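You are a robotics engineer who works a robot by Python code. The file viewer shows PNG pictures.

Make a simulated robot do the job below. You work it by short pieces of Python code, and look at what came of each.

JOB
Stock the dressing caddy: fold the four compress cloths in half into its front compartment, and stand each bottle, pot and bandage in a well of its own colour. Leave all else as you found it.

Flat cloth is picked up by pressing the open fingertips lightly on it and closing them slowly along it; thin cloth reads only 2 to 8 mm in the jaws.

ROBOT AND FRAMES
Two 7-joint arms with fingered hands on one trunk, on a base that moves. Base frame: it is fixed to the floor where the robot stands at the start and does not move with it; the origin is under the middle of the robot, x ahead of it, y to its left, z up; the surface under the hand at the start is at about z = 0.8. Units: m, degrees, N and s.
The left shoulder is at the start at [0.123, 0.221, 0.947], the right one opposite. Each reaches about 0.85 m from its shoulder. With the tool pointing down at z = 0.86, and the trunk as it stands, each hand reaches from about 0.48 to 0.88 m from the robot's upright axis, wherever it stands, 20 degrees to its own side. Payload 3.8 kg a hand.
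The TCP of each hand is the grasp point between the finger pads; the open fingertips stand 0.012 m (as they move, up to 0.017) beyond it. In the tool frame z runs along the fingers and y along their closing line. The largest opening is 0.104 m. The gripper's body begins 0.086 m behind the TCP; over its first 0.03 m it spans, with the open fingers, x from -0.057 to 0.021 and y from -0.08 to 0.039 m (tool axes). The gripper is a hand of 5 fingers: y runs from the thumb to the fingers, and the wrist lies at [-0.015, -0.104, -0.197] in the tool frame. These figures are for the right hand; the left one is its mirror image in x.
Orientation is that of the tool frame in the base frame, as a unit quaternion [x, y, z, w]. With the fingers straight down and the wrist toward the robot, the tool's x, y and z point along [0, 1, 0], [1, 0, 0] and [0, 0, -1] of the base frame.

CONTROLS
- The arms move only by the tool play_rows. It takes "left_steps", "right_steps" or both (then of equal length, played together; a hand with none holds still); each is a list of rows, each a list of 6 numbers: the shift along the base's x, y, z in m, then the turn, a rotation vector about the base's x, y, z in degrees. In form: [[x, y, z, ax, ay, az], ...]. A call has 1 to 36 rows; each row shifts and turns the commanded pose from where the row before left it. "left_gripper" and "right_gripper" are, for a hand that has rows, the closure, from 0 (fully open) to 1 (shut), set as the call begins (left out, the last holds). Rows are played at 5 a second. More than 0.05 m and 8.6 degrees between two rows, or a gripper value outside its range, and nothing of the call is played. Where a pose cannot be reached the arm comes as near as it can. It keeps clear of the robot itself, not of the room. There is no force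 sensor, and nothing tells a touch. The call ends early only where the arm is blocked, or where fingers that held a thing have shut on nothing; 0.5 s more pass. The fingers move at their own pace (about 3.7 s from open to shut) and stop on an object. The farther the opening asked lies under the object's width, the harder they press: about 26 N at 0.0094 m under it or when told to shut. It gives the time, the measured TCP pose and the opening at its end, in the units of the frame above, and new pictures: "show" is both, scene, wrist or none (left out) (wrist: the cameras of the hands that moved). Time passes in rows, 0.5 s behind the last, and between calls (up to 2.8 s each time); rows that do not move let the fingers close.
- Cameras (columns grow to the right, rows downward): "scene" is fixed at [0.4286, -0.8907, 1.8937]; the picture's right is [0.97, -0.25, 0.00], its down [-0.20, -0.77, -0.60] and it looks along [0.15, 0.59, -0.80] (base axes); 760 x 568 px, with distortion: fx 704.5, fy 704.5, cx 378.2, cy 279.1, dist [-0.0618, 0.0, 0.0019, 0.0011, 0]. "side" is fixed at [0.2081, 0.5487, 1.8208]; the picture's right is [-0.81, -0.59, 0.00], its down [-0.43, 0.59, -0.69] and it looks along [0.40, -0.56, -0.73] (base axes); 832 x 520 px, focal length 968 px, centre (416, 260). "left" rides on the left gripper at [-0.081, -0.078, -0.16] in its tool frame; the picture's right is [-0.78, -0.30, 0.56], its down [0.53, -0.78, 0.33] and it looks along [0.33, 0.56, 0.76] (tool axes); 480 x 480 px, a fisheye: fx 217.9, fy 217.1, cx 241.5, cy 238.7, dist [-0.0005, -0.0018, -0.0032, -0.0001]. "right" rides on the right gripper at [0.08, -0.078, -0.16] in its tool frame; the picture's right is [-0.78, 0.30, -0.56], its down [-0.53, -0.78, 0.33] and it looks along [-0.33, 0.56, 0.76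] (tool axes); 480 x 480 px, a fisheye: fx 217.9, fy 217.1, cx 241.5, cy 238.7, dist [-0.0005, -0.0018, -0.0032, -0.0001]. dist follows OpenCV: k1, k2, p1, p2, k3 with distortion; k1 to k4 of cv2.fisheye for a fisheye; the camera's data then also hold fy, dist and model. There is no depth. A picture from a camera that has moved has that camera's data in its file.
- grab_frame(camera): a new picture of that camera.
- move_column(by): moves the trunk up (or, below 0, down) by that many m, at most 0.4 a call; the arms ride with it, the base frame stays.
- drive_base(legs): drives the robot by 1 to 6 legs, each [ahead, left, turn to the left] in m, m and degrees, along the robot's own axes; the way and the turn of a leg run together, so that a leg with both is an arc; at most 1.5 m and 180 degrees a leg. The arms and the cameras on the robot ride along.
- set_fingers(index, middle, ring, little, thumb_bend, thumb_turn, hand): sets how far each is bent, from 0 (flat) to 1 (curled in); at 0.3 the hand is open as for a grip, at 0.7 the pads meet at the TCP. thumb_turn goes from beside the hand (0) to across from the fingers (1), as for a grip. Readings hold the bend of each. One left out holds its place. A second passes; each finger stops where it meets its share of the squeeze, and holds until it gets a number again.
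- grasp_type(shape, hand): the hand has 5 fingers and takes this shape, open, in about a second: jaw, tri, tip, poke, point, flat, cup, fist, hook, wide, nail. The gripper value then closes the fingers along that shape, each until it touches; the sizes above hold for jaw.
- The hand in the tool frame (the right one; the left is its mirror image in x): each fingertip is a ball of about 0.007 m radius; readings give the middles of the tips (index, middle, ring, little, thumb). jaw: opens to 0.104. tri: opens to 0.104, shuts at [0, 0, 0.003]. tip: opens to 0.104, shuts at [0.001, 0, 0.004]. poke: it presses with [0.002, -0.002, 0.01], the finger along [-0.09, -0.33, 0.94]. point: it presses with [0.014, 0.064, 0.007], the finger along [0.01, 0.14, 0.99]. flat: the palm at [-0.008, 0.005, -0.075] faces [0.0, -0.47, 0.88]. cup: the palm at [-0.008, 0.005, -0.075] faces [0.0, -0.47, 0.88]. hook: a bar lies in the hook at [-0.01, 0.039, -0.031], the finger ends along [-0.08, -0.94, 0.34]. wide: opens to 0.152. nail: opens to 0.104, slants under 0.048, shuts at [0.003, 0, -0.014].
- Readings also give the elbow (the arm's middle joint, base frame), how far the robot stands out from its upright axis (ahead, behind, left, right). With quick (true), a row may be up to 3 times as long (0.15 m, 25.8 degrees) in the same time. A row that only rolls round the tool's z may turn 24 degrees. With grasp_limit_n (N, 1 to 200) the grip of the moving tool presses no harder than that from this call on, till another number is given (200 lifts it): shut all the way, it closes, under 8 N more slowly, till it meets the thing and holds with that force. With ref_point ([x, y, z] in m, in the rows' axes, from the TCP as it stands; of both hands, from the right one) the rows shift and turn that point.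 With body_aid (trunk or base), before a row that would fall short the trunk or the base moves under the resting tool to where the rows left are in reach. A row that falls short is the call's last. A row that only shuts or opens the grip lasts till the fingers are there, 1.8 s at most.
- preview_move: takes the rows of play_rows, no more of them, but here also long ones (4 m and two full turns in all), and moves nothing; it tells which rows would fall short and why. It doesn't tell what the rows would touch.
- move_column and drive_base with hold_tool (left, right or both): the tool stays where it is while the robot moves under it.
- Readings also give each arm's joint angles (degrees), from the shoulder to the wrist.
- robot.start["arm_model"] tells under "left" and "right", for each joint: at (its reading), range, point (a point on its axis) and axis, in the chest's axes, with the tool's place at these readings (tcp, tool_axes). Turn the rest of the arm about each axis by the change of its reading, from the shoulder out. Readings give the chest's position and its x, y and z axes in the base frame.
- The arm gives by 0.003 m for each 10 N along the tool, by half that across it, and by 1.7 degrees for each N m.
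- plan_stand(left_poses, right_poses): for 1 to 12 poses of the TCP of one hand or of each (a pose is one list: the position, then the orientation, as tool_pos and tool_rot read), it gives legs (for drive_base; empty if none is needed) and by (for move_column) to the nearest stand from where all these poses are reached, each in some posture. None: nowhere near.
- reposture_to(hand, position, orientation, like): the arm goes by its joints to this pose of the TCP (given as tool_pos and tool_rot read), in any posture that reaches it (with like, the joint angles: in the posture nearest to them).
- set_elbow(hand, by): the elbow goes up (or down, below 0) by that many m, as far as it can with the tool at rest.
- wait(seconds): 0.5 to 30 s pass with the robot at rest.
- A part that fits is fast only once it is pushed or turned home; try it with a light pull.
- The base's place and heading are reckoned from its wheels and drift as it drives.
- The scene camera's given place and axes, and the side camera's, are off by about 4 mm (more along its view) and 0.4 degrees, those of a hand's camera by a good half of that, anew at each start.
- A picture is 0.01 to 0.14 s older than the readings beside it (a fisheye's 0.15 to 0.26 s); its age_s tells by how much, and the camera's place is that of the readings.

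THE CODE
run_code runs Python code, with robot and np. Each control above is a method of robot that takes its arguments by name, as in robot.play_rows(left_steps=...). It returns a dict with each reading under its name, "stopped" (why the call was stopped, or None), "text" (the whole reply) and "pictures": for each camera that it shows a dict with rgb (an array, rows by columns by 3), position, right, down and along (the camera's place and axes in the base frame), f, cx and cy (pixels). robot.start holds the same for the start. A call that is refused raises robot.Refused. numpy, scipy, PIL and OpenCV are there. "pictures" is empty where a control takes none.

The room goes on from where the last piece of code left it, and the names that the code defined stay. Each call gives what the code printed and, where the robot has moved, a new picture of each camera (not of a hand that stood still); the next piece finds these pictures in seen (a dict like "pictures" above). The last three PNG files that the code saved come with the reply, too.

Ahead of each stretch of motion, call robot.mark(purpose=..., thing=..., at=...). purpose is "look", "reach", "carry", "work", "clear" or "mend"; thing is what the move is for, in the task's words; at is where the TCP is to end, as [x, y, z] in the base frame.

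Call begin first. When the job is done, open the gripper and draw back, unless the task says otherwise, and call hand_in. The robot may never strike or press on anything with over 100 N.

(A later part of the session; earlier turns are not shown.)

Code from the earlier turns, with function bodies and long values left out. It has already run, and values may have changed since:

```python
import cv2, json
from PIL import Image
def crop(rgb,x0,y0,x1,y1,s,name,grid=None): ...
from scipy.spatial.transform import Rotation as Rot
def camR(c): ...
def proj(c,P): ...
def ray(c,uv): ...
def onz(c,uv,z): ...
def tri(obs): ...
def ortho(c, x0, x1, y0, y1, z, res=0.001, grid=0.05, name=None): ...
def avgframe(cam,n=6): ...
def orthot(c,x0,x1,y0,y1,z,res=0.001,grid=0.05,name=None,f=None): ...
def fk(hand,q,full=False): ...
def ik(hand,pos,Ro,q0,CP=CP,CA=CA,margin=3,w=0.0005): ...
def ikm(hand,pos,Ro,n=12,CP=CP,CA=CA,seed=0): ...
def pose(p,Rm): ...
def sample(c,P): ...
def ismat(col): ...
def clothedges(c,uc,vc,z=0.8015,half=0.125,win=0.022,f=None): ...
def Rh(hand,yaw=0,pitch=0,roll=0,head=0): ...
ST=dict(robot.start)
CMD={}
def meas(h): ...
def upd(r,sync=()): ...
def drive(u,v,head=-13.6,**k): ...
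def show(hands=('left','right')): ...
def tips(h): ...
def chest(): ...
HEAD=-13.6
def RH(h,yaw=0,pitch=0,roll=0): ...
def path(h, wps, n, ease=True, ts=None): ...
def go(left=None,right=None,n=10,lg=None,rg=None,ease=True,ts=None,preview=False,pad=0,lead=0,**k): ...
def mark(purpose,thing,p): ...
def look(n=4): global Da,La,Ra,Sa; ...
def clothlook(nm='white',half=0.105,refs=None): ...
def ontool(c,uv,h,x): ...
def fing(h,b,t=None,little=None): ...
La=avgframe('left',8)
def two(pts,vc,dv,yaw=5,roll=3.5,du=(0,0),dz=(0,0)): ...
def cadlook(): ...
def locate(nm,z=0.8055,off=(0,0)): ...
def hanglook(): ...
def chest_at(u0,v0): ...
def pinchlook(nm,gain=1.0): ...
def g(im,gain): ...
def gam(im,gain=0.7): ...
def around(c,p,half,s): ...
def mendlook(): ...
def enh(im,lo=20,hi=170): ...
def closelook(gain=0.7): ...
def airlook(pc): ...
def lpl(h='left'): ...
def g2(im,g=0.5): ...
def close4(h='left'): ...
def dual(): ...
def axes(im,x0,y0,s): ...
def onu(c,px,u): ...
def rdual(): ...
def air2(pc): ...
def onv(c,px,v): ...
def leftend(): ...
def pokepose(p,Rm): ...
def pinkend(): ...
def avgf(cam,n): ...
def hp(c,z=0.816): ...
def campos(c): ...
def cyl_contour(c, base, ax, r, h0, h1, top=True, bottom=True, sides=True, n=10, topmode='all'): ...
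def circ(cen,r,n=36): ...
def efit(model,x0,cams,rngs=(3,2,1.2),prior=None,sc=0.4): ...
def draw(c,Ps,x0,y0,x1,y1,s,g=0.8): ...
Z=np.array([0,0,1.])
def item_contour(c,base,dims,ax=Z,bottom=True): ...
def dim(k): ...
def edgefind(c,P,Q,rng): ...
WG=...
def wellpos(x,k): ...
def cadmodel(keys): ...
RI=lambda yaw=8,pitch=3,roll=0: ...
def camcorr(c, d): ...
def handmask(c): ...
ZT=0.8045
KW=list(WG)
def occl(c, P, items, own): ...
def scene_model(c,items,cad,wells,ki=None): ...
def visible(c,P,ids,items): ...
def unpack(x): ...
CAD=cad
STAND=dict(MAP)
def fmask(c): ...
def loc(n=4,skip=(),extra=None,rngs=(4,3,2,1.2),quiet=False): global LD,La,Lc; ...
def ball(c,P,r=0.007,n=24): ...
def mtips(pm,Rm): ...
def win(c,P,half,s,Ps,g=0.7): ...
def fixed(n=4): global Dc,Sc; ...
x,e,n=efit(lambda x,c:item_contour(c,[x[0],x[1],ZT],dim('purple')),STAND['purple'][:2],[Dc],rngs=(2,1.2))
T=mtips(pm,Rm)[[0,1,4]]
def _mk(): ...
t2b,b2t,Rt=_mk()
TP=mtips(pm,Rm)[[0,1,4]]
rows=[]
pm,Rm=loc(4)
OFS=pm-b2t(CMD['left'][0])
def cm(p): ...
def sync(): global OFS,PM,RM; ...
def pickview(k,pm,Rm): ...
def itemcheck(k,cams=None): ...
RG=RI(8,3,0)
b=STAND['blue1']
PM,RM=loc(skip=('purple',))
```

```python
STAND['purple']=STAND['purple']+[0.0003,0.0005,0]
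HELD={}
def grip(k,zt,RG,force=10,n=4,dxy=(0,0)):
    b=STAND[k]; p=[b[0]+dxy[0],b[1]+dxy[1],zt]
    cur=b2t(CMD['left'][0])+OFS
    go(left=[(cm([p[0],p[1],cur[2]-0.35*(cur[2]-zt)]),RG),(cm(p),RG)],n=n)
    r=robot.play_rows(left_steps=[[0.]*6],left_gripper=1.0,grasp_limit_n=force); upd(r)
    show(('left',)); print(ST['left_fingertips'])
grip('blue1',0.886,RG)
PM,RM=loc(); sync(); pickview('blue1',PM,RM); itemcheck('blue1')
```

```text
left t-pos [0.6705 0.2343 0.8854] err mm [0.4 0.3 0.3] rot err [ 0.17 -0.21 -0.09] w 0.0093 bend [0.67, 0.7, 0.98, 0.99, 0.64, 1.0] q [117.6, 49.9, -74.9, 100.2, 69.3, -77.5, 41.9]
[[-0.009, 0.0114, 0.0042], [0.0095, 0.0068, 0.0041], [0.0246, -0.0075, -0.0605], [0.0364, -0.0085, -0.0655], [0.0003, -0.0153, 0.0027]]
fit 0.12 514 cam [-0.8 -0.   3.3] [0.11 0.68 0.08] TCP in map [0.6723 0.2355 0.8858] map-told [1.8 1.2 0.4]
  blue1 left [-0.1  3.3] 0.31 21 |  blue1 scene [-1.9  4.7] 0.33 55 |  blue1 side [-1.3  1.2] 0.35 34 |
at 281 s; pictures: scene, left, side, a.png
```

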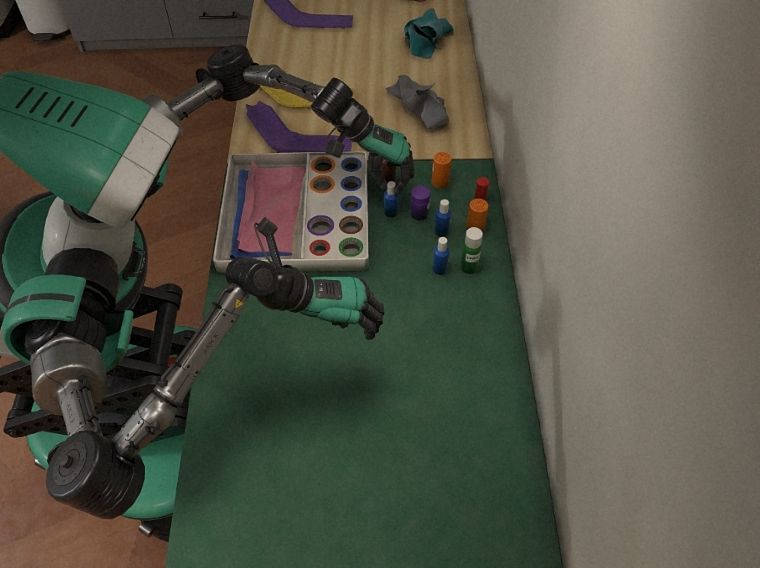

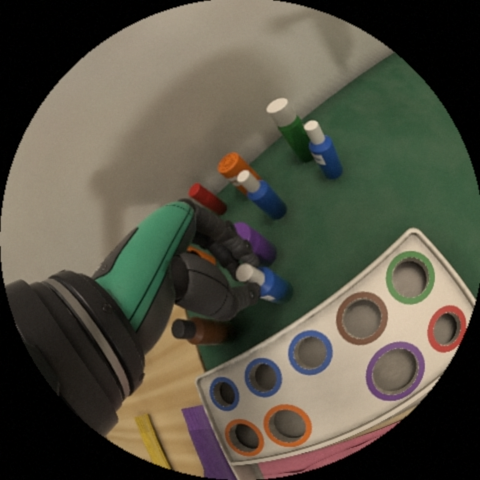

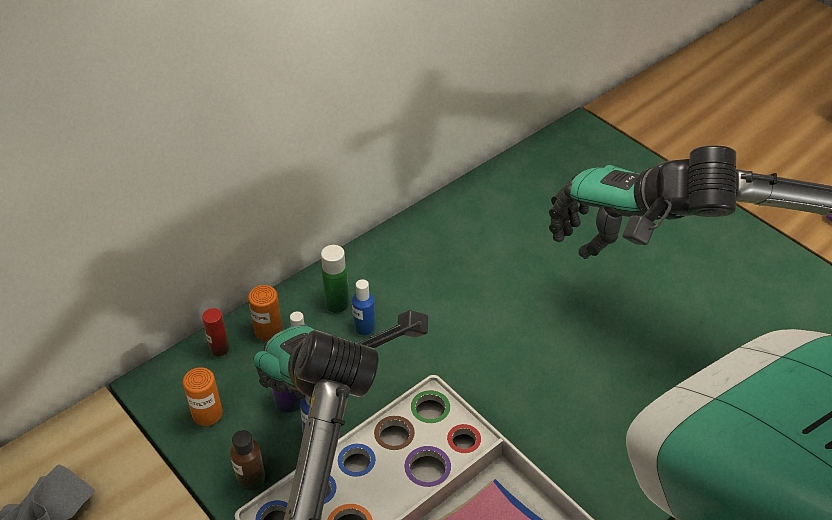

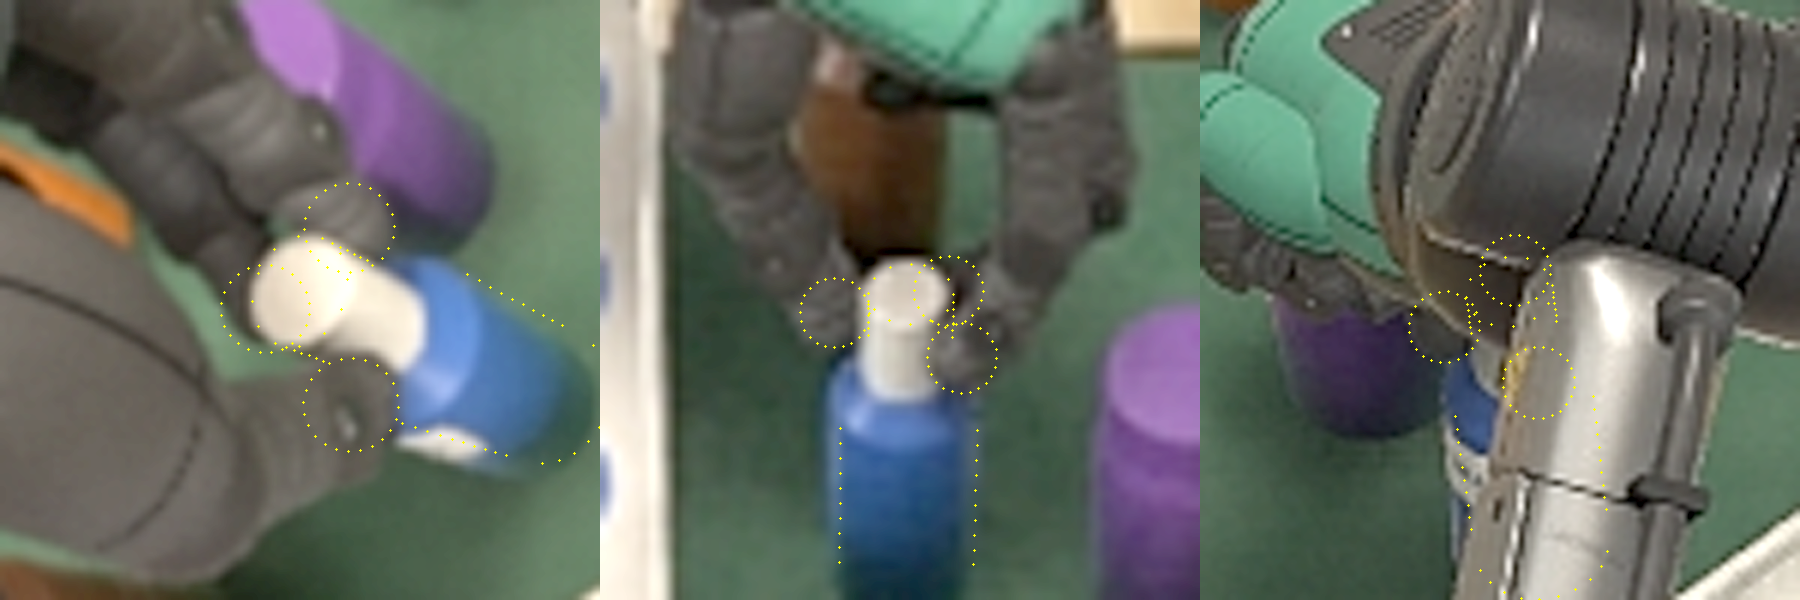

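```python
def hcont(c,x,k):
    ax=np.array([x[3]*10,x[4]*10,1.]); ax/=np.linalg.norm(ax); return item_contour(c,x[:3],dim(k),ax)
def handpix(c,lo=80):
    im=cv2.GaussianBlur(c['rgb'],(0,0),0.7).astype(float); mx=im.max(2); mn=im.min(2)
    m=(((mx-mn)<0.2*mx+3)&(mx<lo)).astype(np.uint8); m=cv2.morphologyEx(m,cv2.MORPH_OPEN,np.ones((3,3))); return cv2.dilate(m,np.ones((3,3)))>0
def heldfit(k,x0,cams=None,rngs=(3,2,1.5,1.2),pw=(20,20,60,20,20),well=None,save='a.png'):
    x0=np.array(x0,float); cams=cams or [Lc,Sc]
    x,e,n=efit(lambda x,c:hcont(c,x,k),x0,cams,rngs=rngs,prior=lambda x:(x-x0)*np.array(pw))
    ax=np.array([x[3]*10,x[4]*10,1.]); top=x[:3]+ax/np.linalg.norm(ax)*dim(k)[3]
    print(k,'base',x[:3].round(4),'top',top.round(4),'tilt deg',np.degrees(x[3:]*10).round(1),'res',round(e,2),n)
    out=[]
    for c,half,s in((Lc,50,6),(Sc,30,10),(Dc,50,6)):
        Ps=hcont(c,x,k)[0]
        if well: Ps=np.vstack([Ps,circ(wellpos(CAD,well),WG[well][2])[0]])
        out.append(win(c,(x[:3]+top)/2,half,s,Ps))
    Image.fromarray(np.hstack(out)).save(save); return x
PM,RM=loc(8,skip=('blue1',)); fixed(8)
hx=heldfit('blue1',[0.670,0.236,ZT+0.001,0,0])
```

```text
fit 0.12 506 cam [-0.9 -0.1  3.2] [0.12 0.66 0.08] TCP in map [0.6722 0.2355 0.8859] map-told [1.7 1.2 0.5]
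blue1 base [0.6703 0.2366 0.8067] top [0.6708 0.2311 0.8946] tilt deg [ 0.3 -3.6] res 0.23 80
at 281 s; pictures: a.png
```

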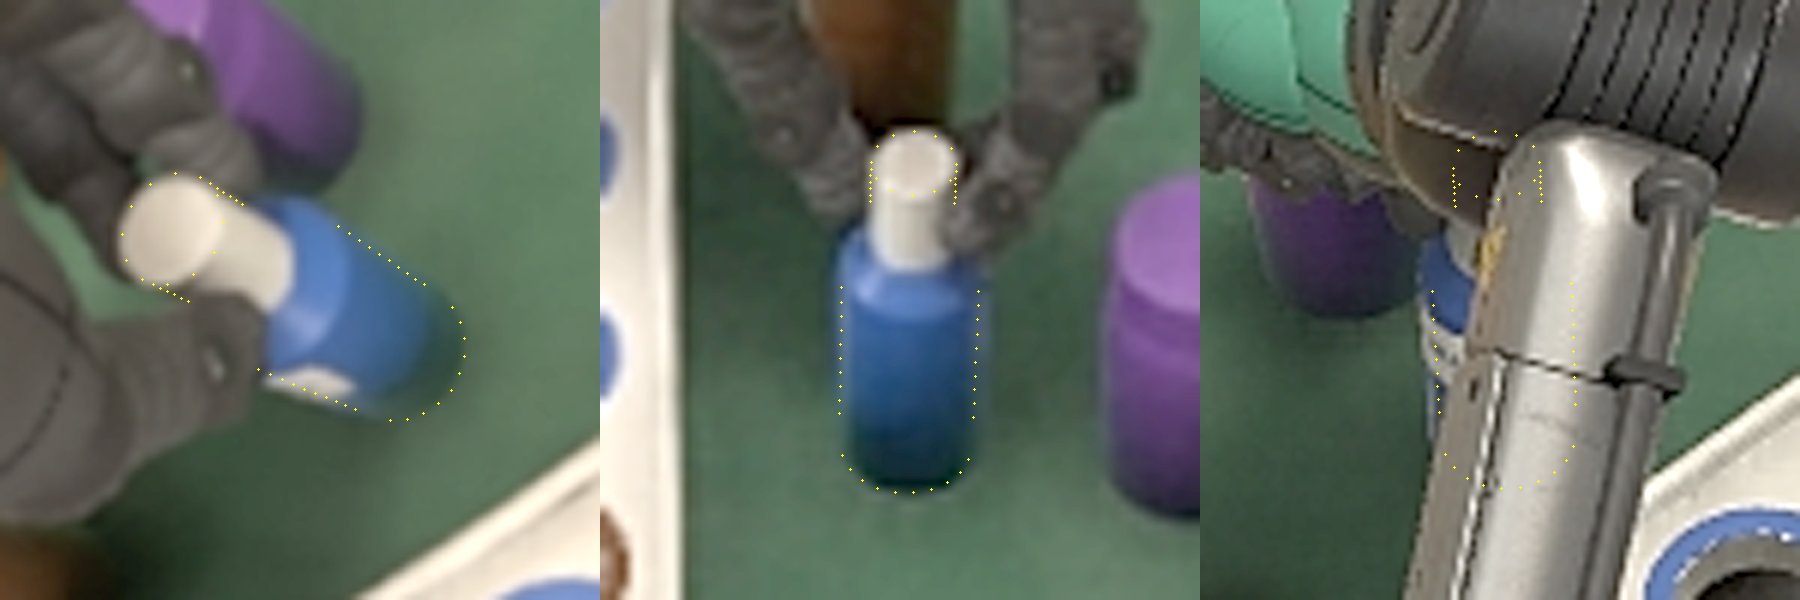

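```python
def setheld(k,x):
    ax=np.array([x[3]*10,x[4]*10,1.]); ax/=np.linalg.norm(ax)
    HELD.update(k=k,base=RM.T@t2b(x[:3]-PM),ax=RM.T@t2b(ax))
def predheld():
    b=PM+b2t(RM@HELD['base']); a=b2t(RM@HELD['ax']); return np.r_[b,a[:2]/a[2]/10]
def upright(Rwant):
    # commanded orientation near Rwant that makes the held axis vertical in the map
    dR=RM@CMD['left'][1].T; a=dR@Rwant@HELD['ax']; r=np.cross(a,Z); r=r/(np.linalg.norm(r)+1e-12)*np.arcsin(np.linalg.norm(r))
    Rn=Rot.from_rotvec(r).as_matrix()@Rwant; return Rn,dR@Rn
def basepose(bp,Rwant):
    Rn,Rmap=upright(Rwant); return (cm(np.array(bp)-b2t(Rmap@HELD['base'])),Rn)
def heldmask(c):
    x=predheld() ; P=hcont(c,x,HELD['k'])[0]; m=np.zeros((480,480),np.uint8)
    cv2.fillConvexPoly(m,cv2.convexHull(proj(c,t2b(P)).round().astype(np.int32)),1); return cv2.dilate(m,np.ones((7,7)))>0
def wellcheck(well,n=6,refit=True):
    global PM,RM,hx
    PM,RM=loc(n,extra=lambda c:HM); sync(); Lc.pop('mask',None); Lc['mask']=fmask(La); fixed(n)
    x0=predheld(); hx=heldfit(HELD['k'],x0,rngs=(2,1.5,1.2),pw=(300,300,600,300,300),well=well); w=wellpos(CAD,well)
    print('  vs carried pose mm',((hx[:3]-x0[:3])*1000).round(1),'deg',np.degrees((hx[3:]-x0[3:])*10).round(1),'| base-well mm',((hx[:3]-w)*1000).round(1))
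    if refit: setheld(HELD['k'],hx)
setheld('blue1',hx); HM=heldmask(Lc); del STAND['blue1']; print(HELD)
w=wellpos(CAD,'blueA'); b=hx[:3]
mark('carry','blue bottle',[w[0],w[1],0.888])
RW=RI(6,3,0)
wp=[(cm(PM+[0,0,0.02]),RG),basepose([b[0]-0.008,b[1],0.852],RW),basepose([w[0]+0.02,w[1],0.858],RW),basepose([w[0],w[1],0.846],RW)]
go(left=wp,n=12,pad=1)
show(('left',)); wellcheck('blueA')
```

```text
{'k': 'blue1', 'base': array([ 0.00050764, -0.00549228,  0.07895913]), 'ax': array([-0.05666989,  0.05794472, -0.99671005])}
left t-pos [0.5873 0.2365 0.9245] err mm [-0.4 -0.1  0.2] rot err [ 0.2  -0.07 -0.05] w 0.0084 bend [0.67, 0.7, 1.0, 1.0, 0.65, 1.0] q [121.0, 59.7, -69.8, 116.6, 75.9, -83.9, 51.1]
fit 0.14 479 cam [2.3 1.6 6.5] [-0.06  0.78  0.11] TCP in map [0.5918 0.239  0.9278] map-told [4.5 2.5 3.3]
blue1 base [0.5925 0.2357 0.8477] top [0.5882 0.2357 0.9356] tilt deg [-2.8  0.1] res 0.33 77
  vs carried pose mm [ 2.3  0.7 -1.1] deg [-3.1 -0.1] | base-well mm [ 3.9  1.4 10.6]
at 284 s; pictures: scene, left, side, a.png
```

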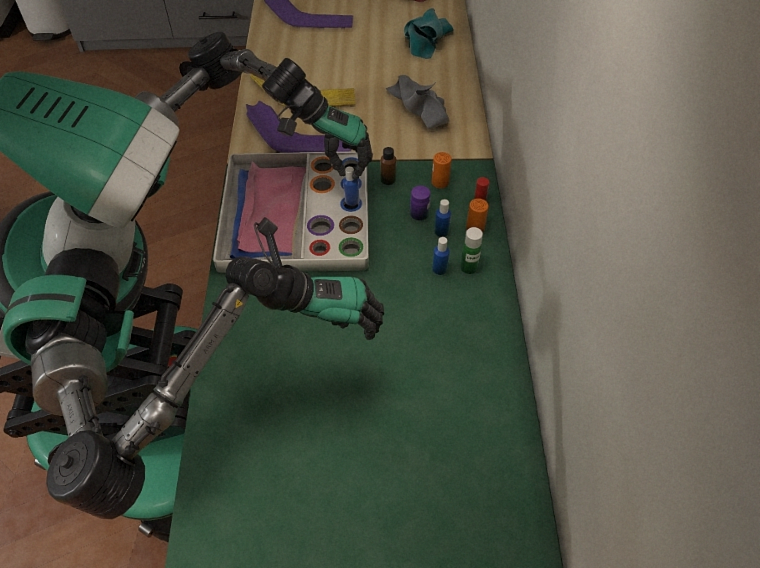

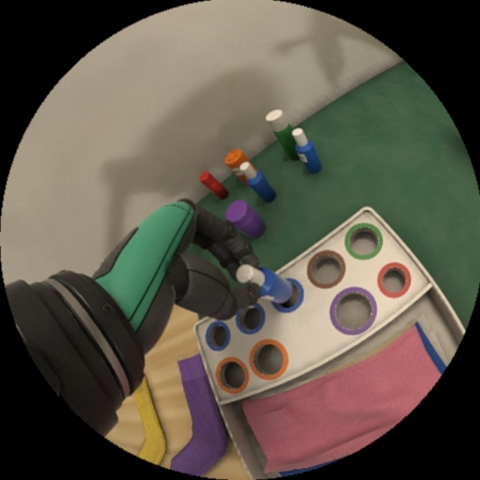

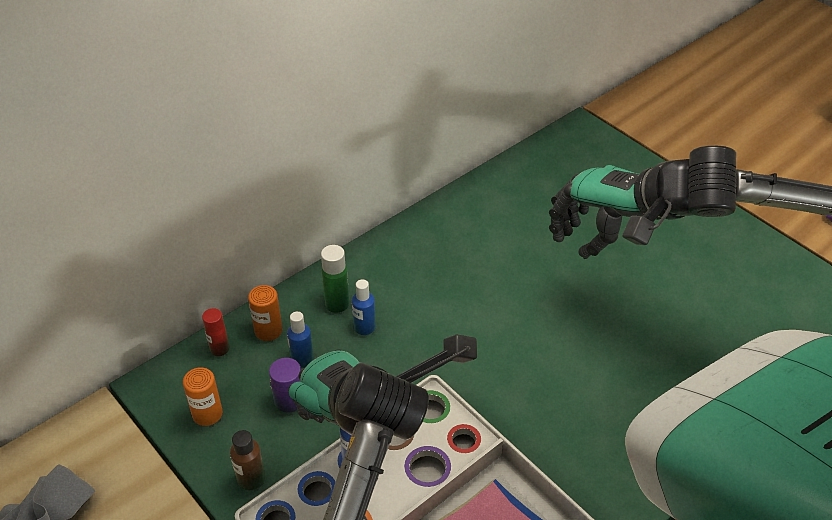

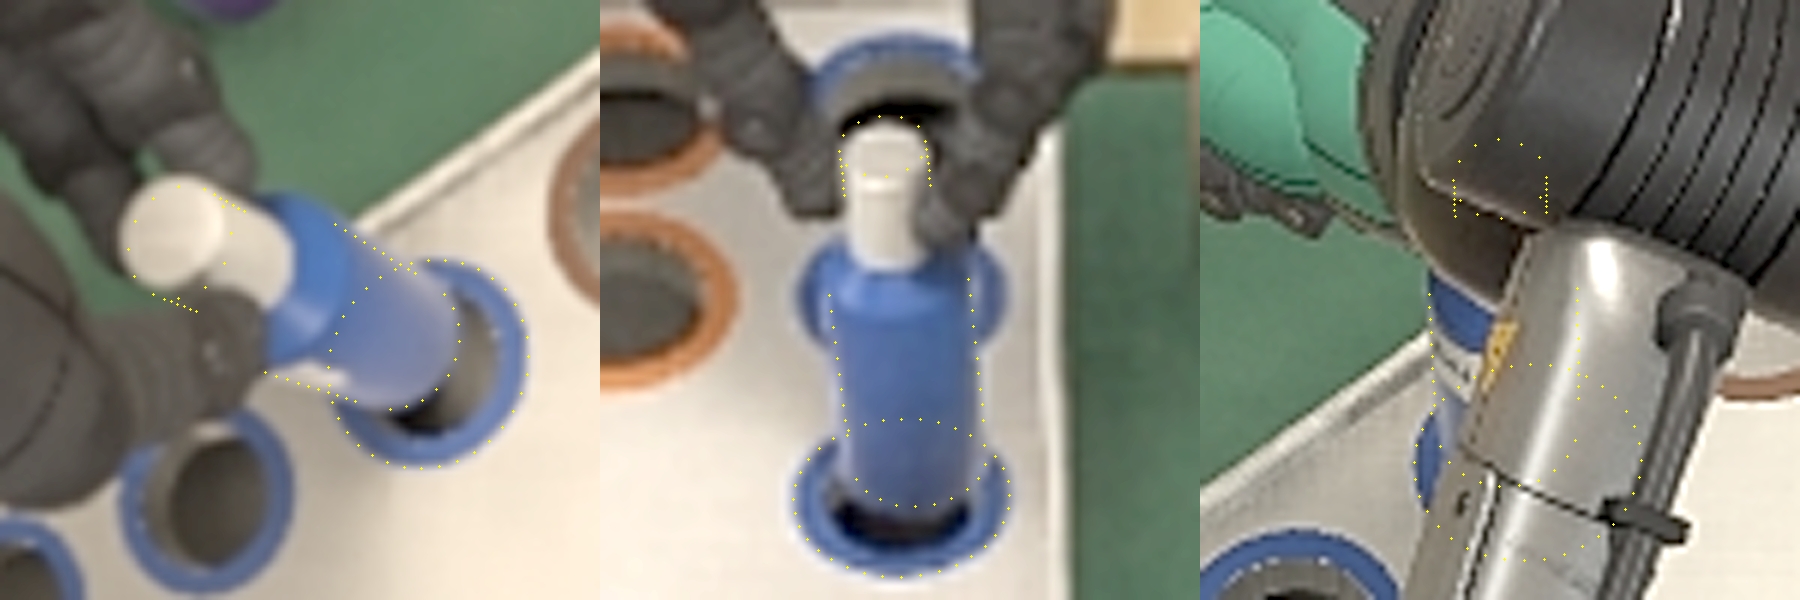

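```python
import inspect
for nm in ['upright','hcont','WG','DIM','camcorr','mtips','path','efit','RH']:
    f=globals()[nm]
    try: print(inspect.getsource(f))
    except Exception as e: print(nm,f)
print(STAND, CAD, RW)
wellcheck('blueA',n=10,refit=False)
Image.fromarray(Sc['rgb'].astype(np.uint8)).resize((1520,1136)).save('b.png')
Image.fromarray(Dc['rgb'].astype(np.uint8)).resize((1664,1040)).save('c.png')
```

```text
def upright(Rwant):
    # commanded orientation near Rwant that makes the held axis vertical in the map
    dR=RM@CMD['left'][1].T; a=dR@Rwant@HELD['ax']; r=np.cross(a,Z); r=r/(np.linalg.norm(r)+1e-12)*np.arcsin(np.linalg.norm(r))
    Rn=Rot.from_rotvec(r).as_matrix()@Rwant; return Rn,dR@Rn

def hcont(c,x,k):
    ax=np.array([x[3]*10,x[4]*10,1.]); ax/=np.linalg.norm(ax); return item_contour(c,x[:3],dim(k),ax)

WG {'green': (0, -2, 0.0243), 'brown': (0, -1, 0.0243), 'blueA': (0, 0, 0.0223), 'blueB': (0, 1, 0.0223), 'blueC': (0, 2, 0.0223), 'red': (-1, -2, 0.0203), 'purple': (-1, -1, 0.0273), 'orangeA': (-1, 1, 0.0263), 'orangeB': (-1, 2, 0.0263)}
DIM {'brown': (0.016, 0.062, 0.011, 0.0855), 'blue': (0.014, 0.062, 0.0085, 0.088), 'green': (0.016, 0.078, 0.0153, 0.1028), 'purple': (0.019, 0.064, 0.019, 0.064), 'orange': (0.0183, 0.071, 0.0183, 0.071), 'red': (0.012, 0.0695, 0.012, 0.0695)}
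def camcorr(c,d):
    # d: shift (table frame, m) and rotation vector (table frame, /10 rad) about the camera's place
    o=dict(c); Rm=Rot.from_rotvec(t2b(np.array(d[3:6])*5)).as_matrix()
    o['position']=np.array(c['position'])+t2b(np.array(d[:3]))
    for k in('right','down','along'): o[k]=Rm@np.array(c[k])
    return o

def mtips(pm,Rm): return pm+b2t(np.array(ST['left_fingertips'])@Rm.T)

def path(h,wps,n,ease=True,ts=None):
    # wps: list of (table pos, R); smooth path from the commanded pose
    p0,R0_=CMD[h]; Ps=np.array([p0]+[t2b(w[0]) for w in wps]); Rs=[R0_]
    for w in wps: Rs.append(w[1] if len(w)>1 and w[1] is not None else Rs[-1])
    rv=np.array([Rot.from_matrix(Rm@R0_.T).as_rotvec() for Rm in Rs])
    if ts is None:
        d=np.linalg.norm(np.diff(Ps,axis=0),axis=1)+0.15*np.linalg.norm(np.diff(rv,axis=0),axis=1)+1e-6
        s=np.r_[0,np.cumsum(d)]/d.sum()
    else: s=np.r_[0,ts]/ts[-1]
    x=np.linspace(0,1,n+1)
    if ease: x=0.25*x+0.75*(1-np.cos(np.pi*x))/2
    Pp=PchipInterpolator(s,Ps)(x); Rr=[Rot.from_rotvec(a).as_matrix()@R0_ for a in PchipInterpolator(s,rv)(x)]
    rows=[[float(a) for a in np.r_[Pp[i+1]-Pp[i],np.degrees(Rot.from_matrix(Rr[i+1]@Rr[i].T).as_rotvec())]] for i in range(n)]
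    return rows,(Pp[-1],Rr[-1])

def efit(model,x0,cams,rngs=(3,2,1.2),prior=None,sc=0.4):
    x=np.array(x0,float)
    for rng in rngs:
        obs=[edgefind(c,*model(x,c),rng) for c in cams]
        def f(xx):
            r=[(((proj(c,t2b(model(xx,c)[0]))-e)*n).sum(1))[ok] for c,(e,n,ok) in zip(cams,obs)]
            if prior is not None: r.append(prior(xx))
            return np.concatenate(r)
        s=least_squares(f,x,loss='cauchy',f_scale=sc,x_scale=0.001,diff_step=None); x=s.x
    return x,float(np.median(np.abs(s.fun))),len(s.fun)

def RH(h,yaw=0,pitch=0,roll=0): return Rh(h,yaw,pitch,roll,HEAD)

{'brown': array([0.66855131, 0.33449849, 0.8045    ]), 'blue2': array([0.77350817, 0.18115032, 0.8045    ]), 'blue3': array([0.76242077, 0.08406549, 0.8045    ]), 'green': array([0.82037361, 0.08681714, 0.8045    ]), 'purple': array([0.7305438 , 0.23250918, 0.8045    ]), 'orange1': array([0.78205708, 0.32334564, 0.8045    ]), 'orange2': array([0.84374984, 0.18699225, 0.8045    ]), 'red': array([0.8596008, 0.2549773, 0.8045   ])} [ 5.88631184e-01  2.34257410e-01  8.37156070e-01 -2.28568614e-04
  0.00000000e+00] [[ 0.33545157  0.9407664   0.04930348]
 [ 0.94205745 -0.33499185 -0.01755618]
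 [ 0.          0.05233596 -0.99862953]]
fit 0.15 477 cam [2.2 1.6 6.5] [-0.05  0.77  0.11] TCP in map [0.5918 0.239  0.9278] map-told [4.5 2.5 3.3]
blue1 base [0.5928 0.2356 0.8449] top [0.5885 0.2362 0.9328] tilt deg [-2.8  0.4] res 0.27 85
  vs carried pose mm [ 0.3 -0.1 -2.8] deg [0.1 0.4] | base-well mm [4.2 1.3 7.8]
at 284 s; pictures: a.png, b.png, c.png
```

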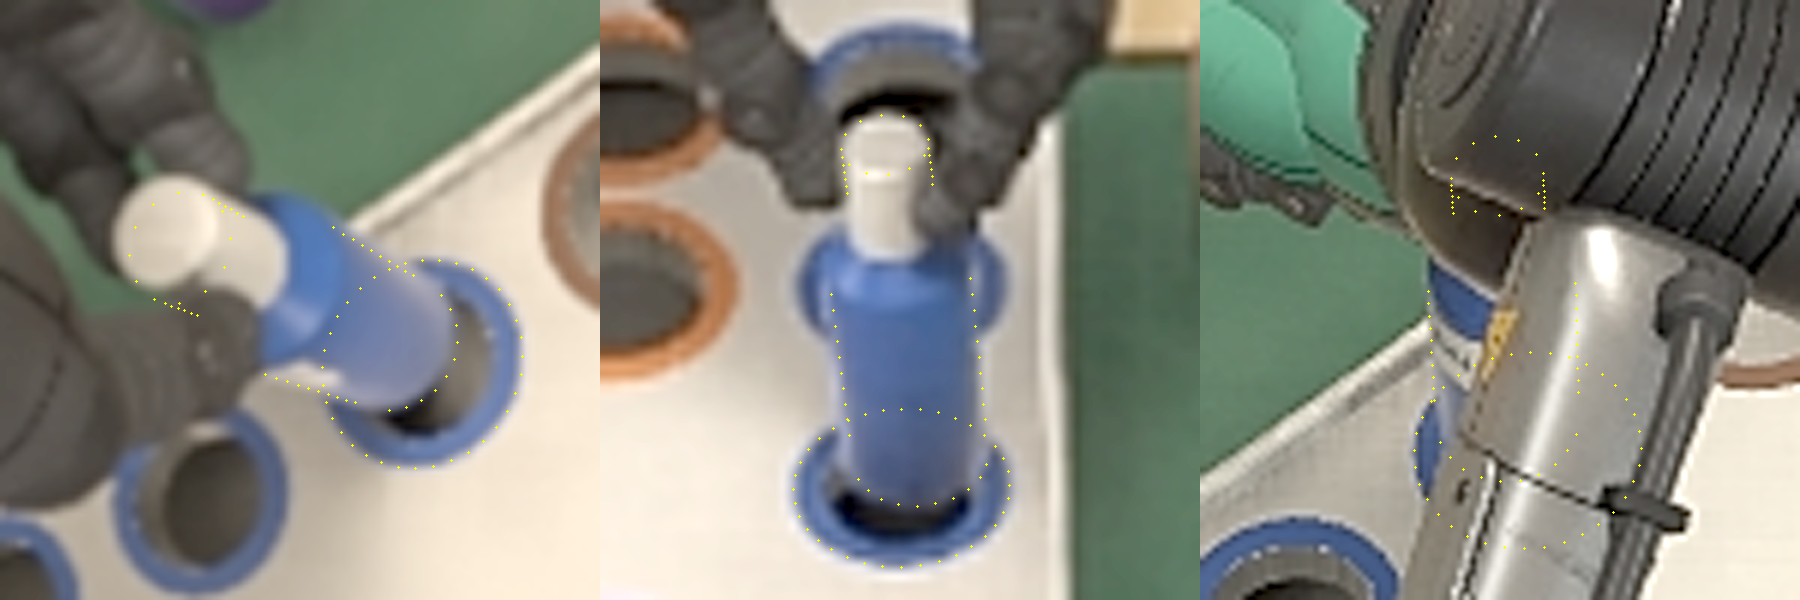

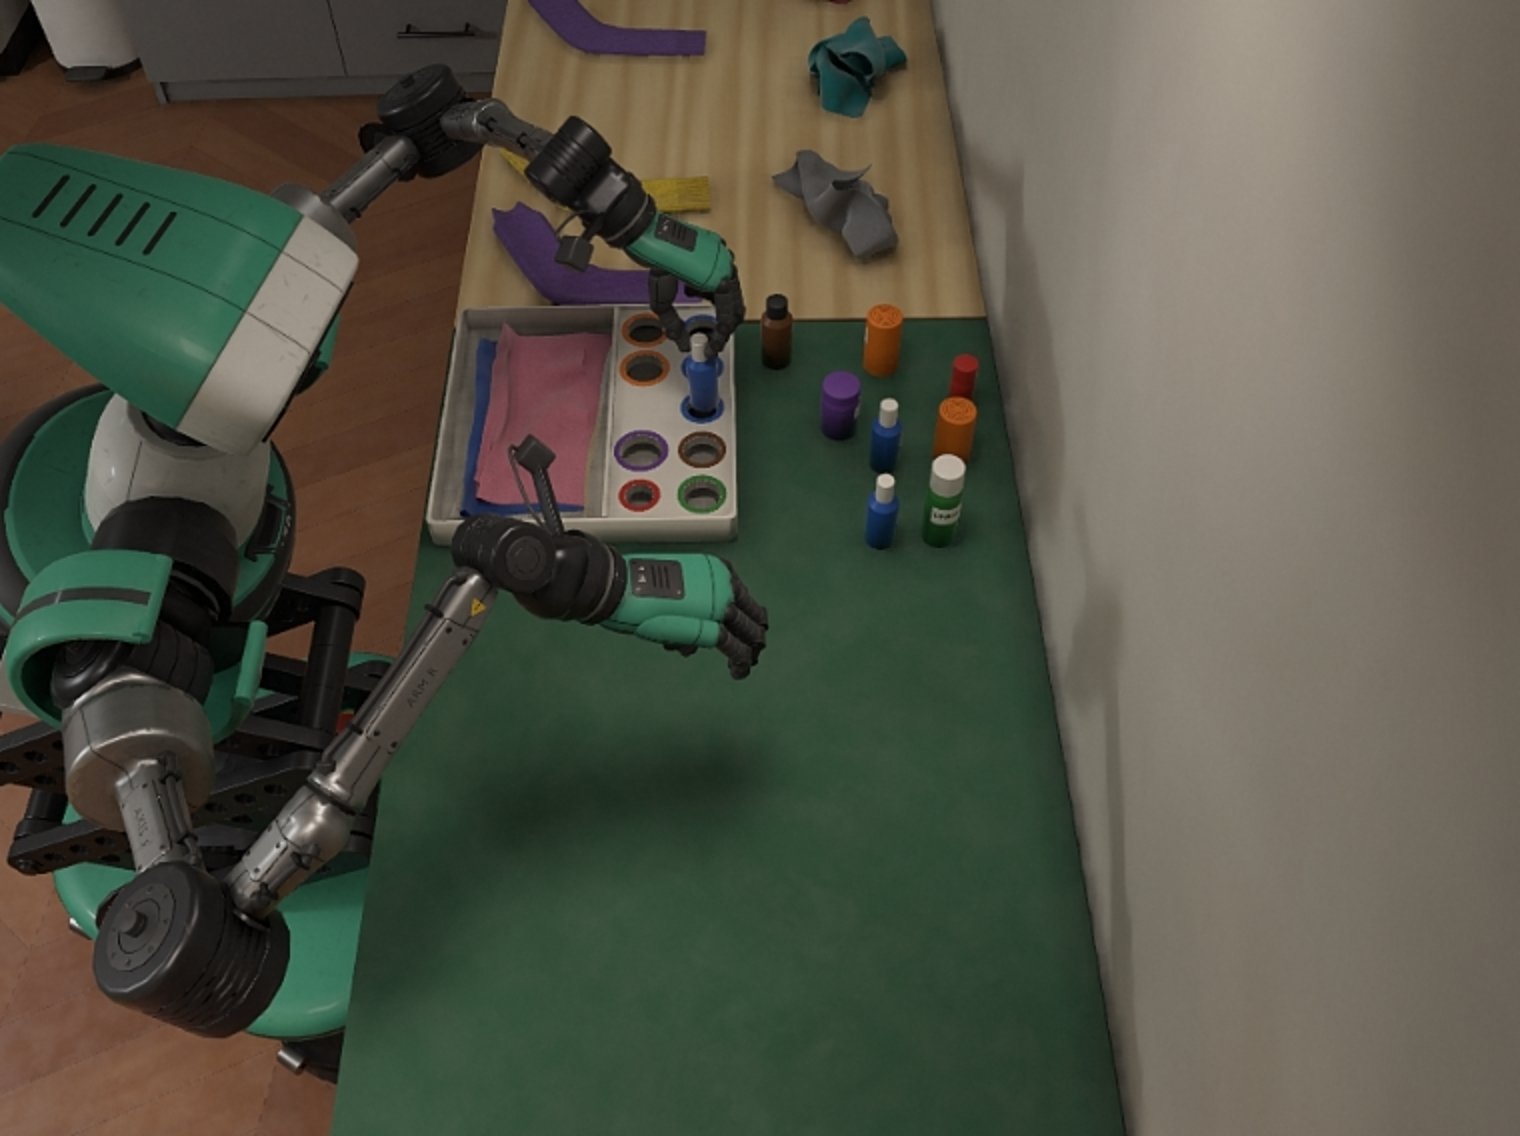

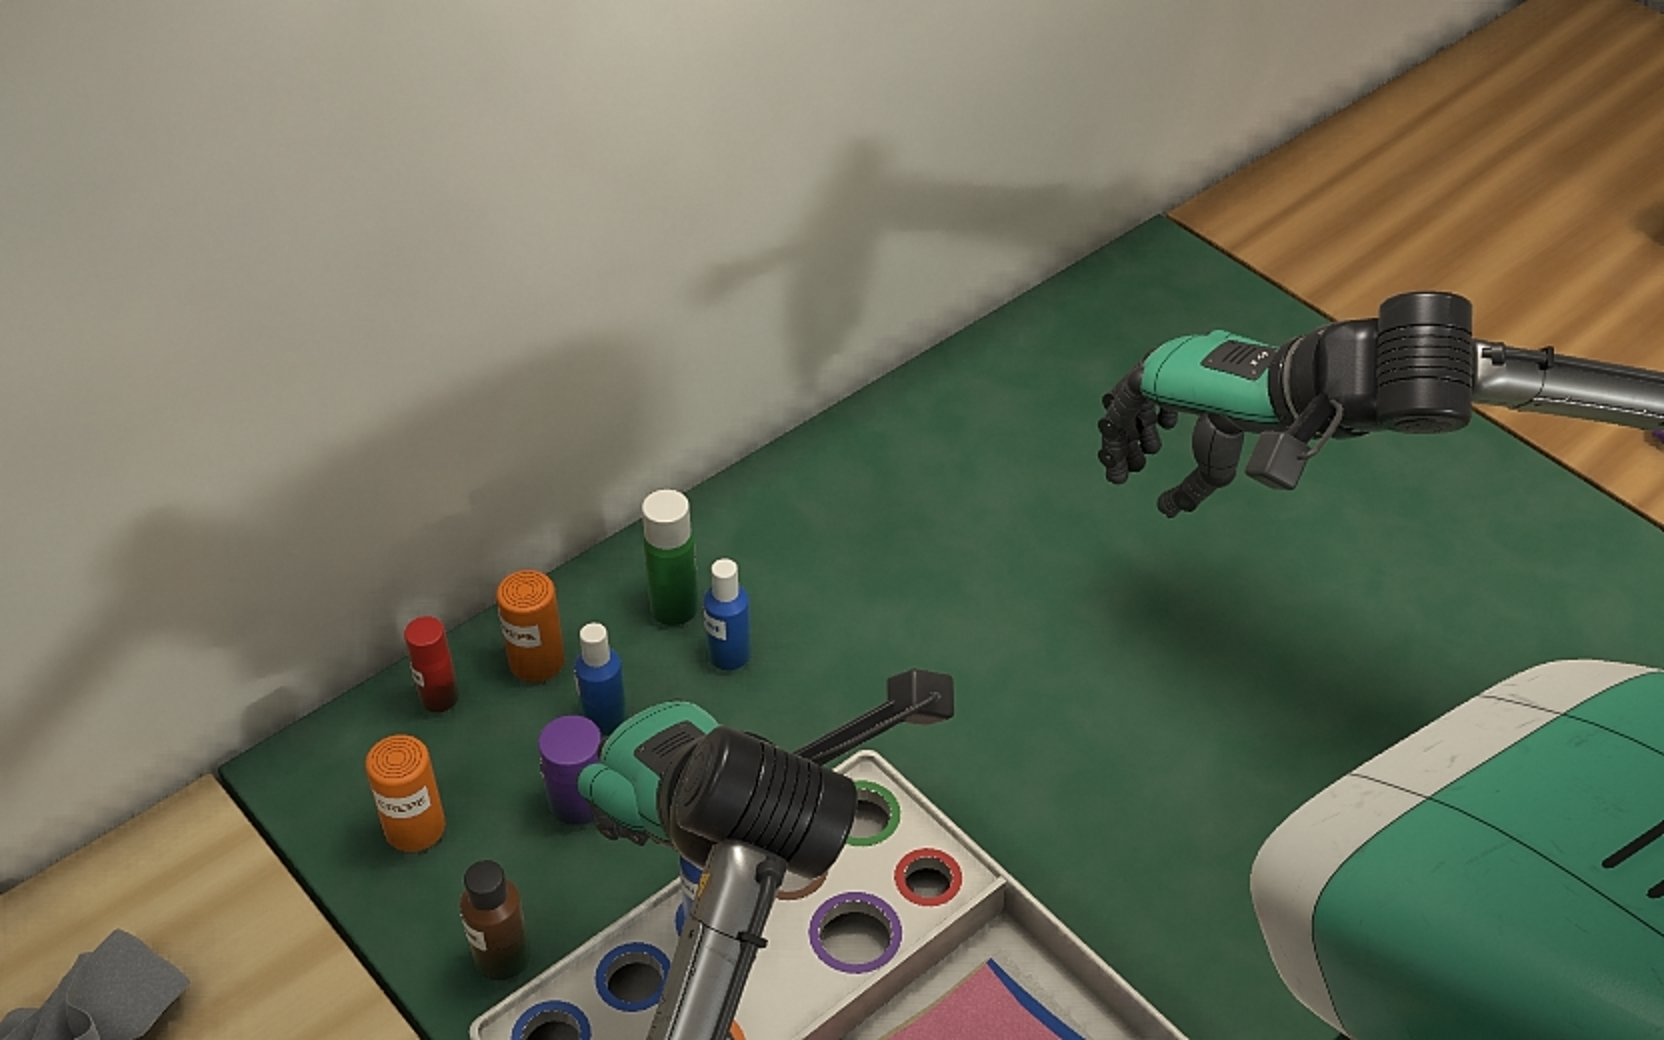

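```python
setheld('blue1',np.r_[hx[0]-0.0005,hx[1],0.8463,-0.0042,hx[4]/2])
w=wellpos(CAD,'blueA'); print(w)
wp=basepose([w[0],w[1],0.8405],RW); print(wp[0],b2t(CMD['left'][0]))
mark('carry','blue bottle',basepose([w[0],w[1],0.8085],RW)[0])
go(left=[wp],n=3); show(('left',))
wellcheck('blueA',n=10,refit=False)
```

```text
[0.58863118 0.23425741 0.83715607]
[0.587553183207092, 0.23502898391567859, 0.918465090874598] [0.58779653 0.23666136 0.92430509]
left t-pos [0.5877 0.2349 0.9192] err mm [ 0.2 -0.1  0.7] rot err [-0.17 -0.21  0.04] w 0.0078 bend [0.67, 0.7, 1.0, 1.0, 0.65, 1.0] q [120.7, 58.7, -70.0, 115.1, 77.0, -84.9, 50.7]
fit 0.13 468 cam [-1.2  0.7  4.9] [0.04 0.53 0.02] TCP in map [0.5895 0.2366 0.9214] map-told [1.7 1.7 2.2]
blue1 base [0.5877 0.234  0.8394] top [0.5887 0.2345 0.9274] tilt deg [0.6 0.4] res 0.24 83
  vs carried pose mm [ 0.7  0.9 -0.5] deg [1.  0.1] | base-well mm [-0.9 -0.3  2.2]
at 285 s; pictures: scene, left, side, a.png
```

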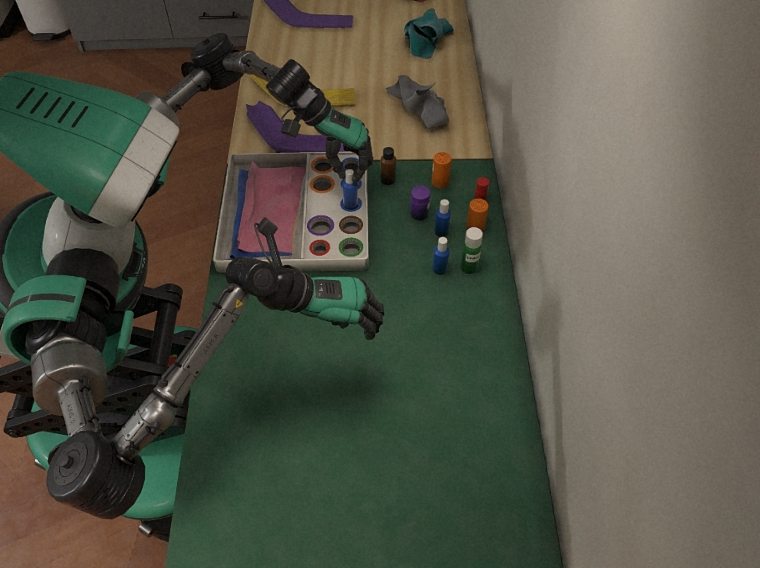

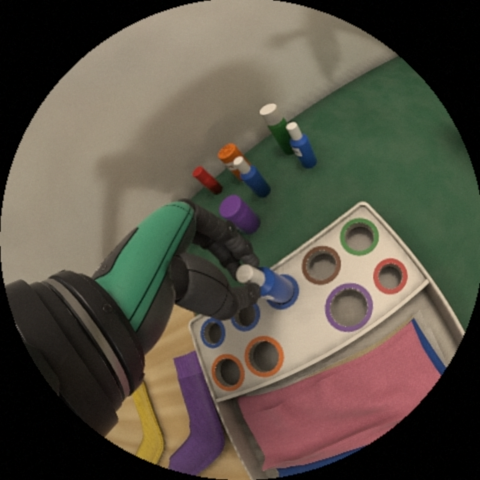

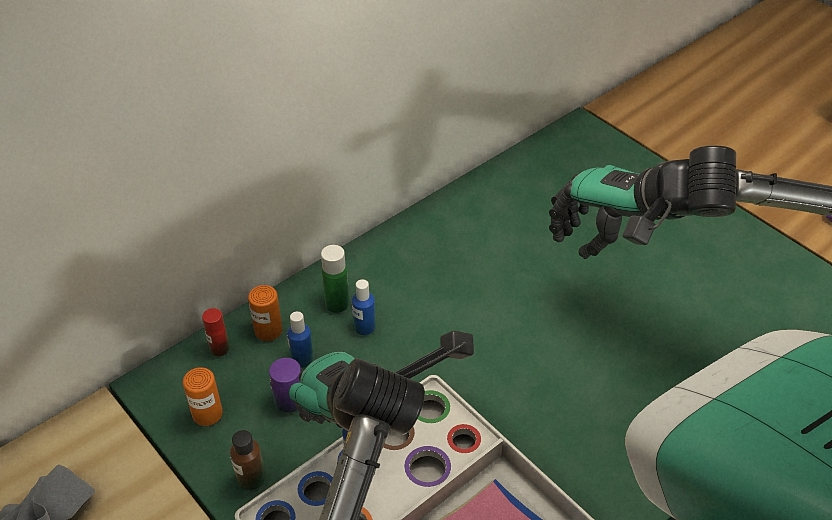

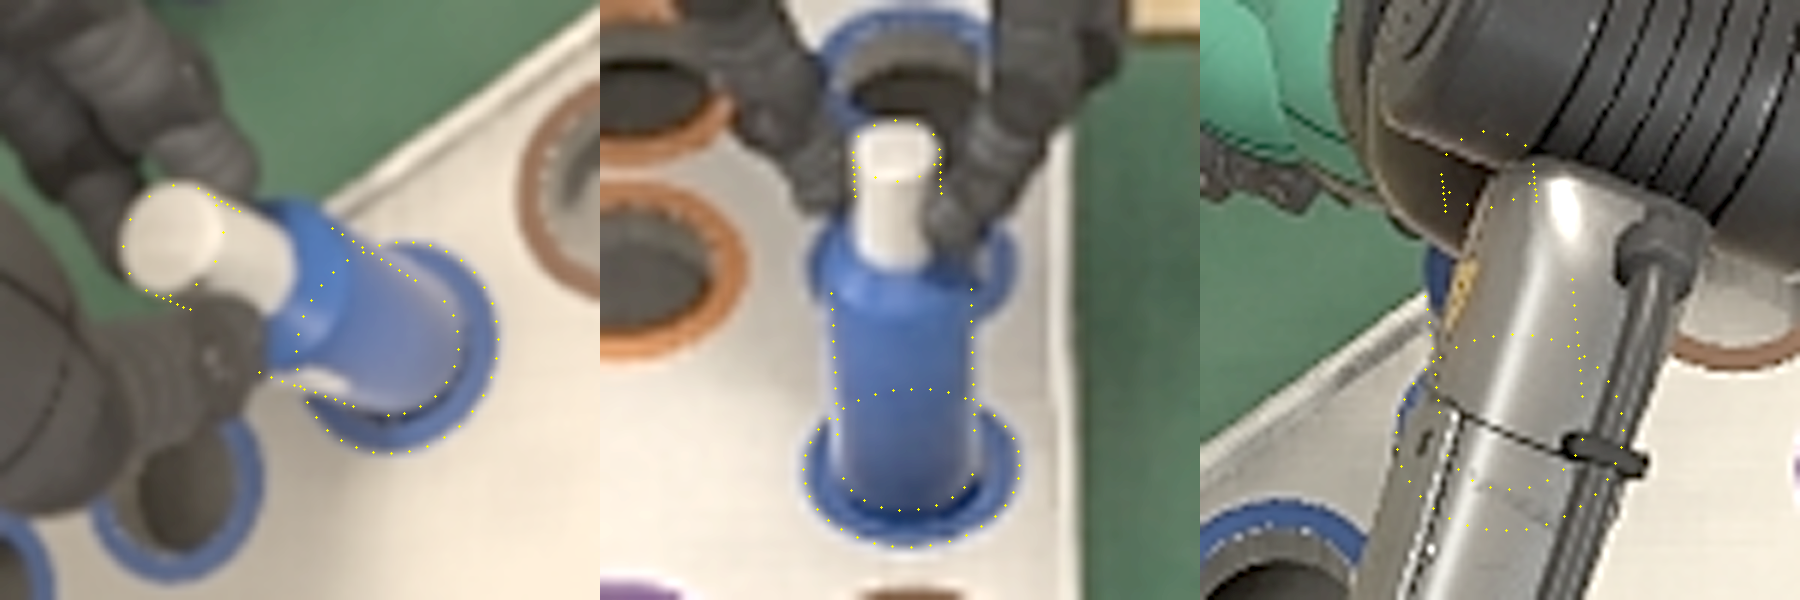

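```python
c0=b2t(CMD['left'][0]); Rn=CMD['left'][1]
go(left=[(c0+[0.0006,0.0002,-0.030],Rn)],n=6); show(('left',))
wellcheck('blueA',n=8,refit=False)
```

```text
left t-pos [0.5883 0.235  0.8908] err mm [ 0.2 -0.2  2.3] rot err [-0.14 -0.53  0.05] w 0.0087 bend [0.67, 0.7, 1.0, 1.0, 0.65, 1.0] q [117.4, 60.4, -71.1, 117.8, 74.0, -81.9, 52.0]
fit 0.15 459 cam [-0.7  0.4  4.3] [0.08 0.77 0.03] TCP in map [0.5899 0.2365 0.892 ] map-told [1.6 1.4 1.2]
blue1 base [0.5889 0.2357 0.8127] top [0.5884 0.2322 0.9007] tilt deg [-0.3 -2.3] res 0.29 79
  vs carried pose mm [1.3 2.7 2.2] deg [ 0.1 -2.5] | base-well mm [  0.3   1.5 -24.4]
at 286 s; pictures: scene, left, side, a.png
```

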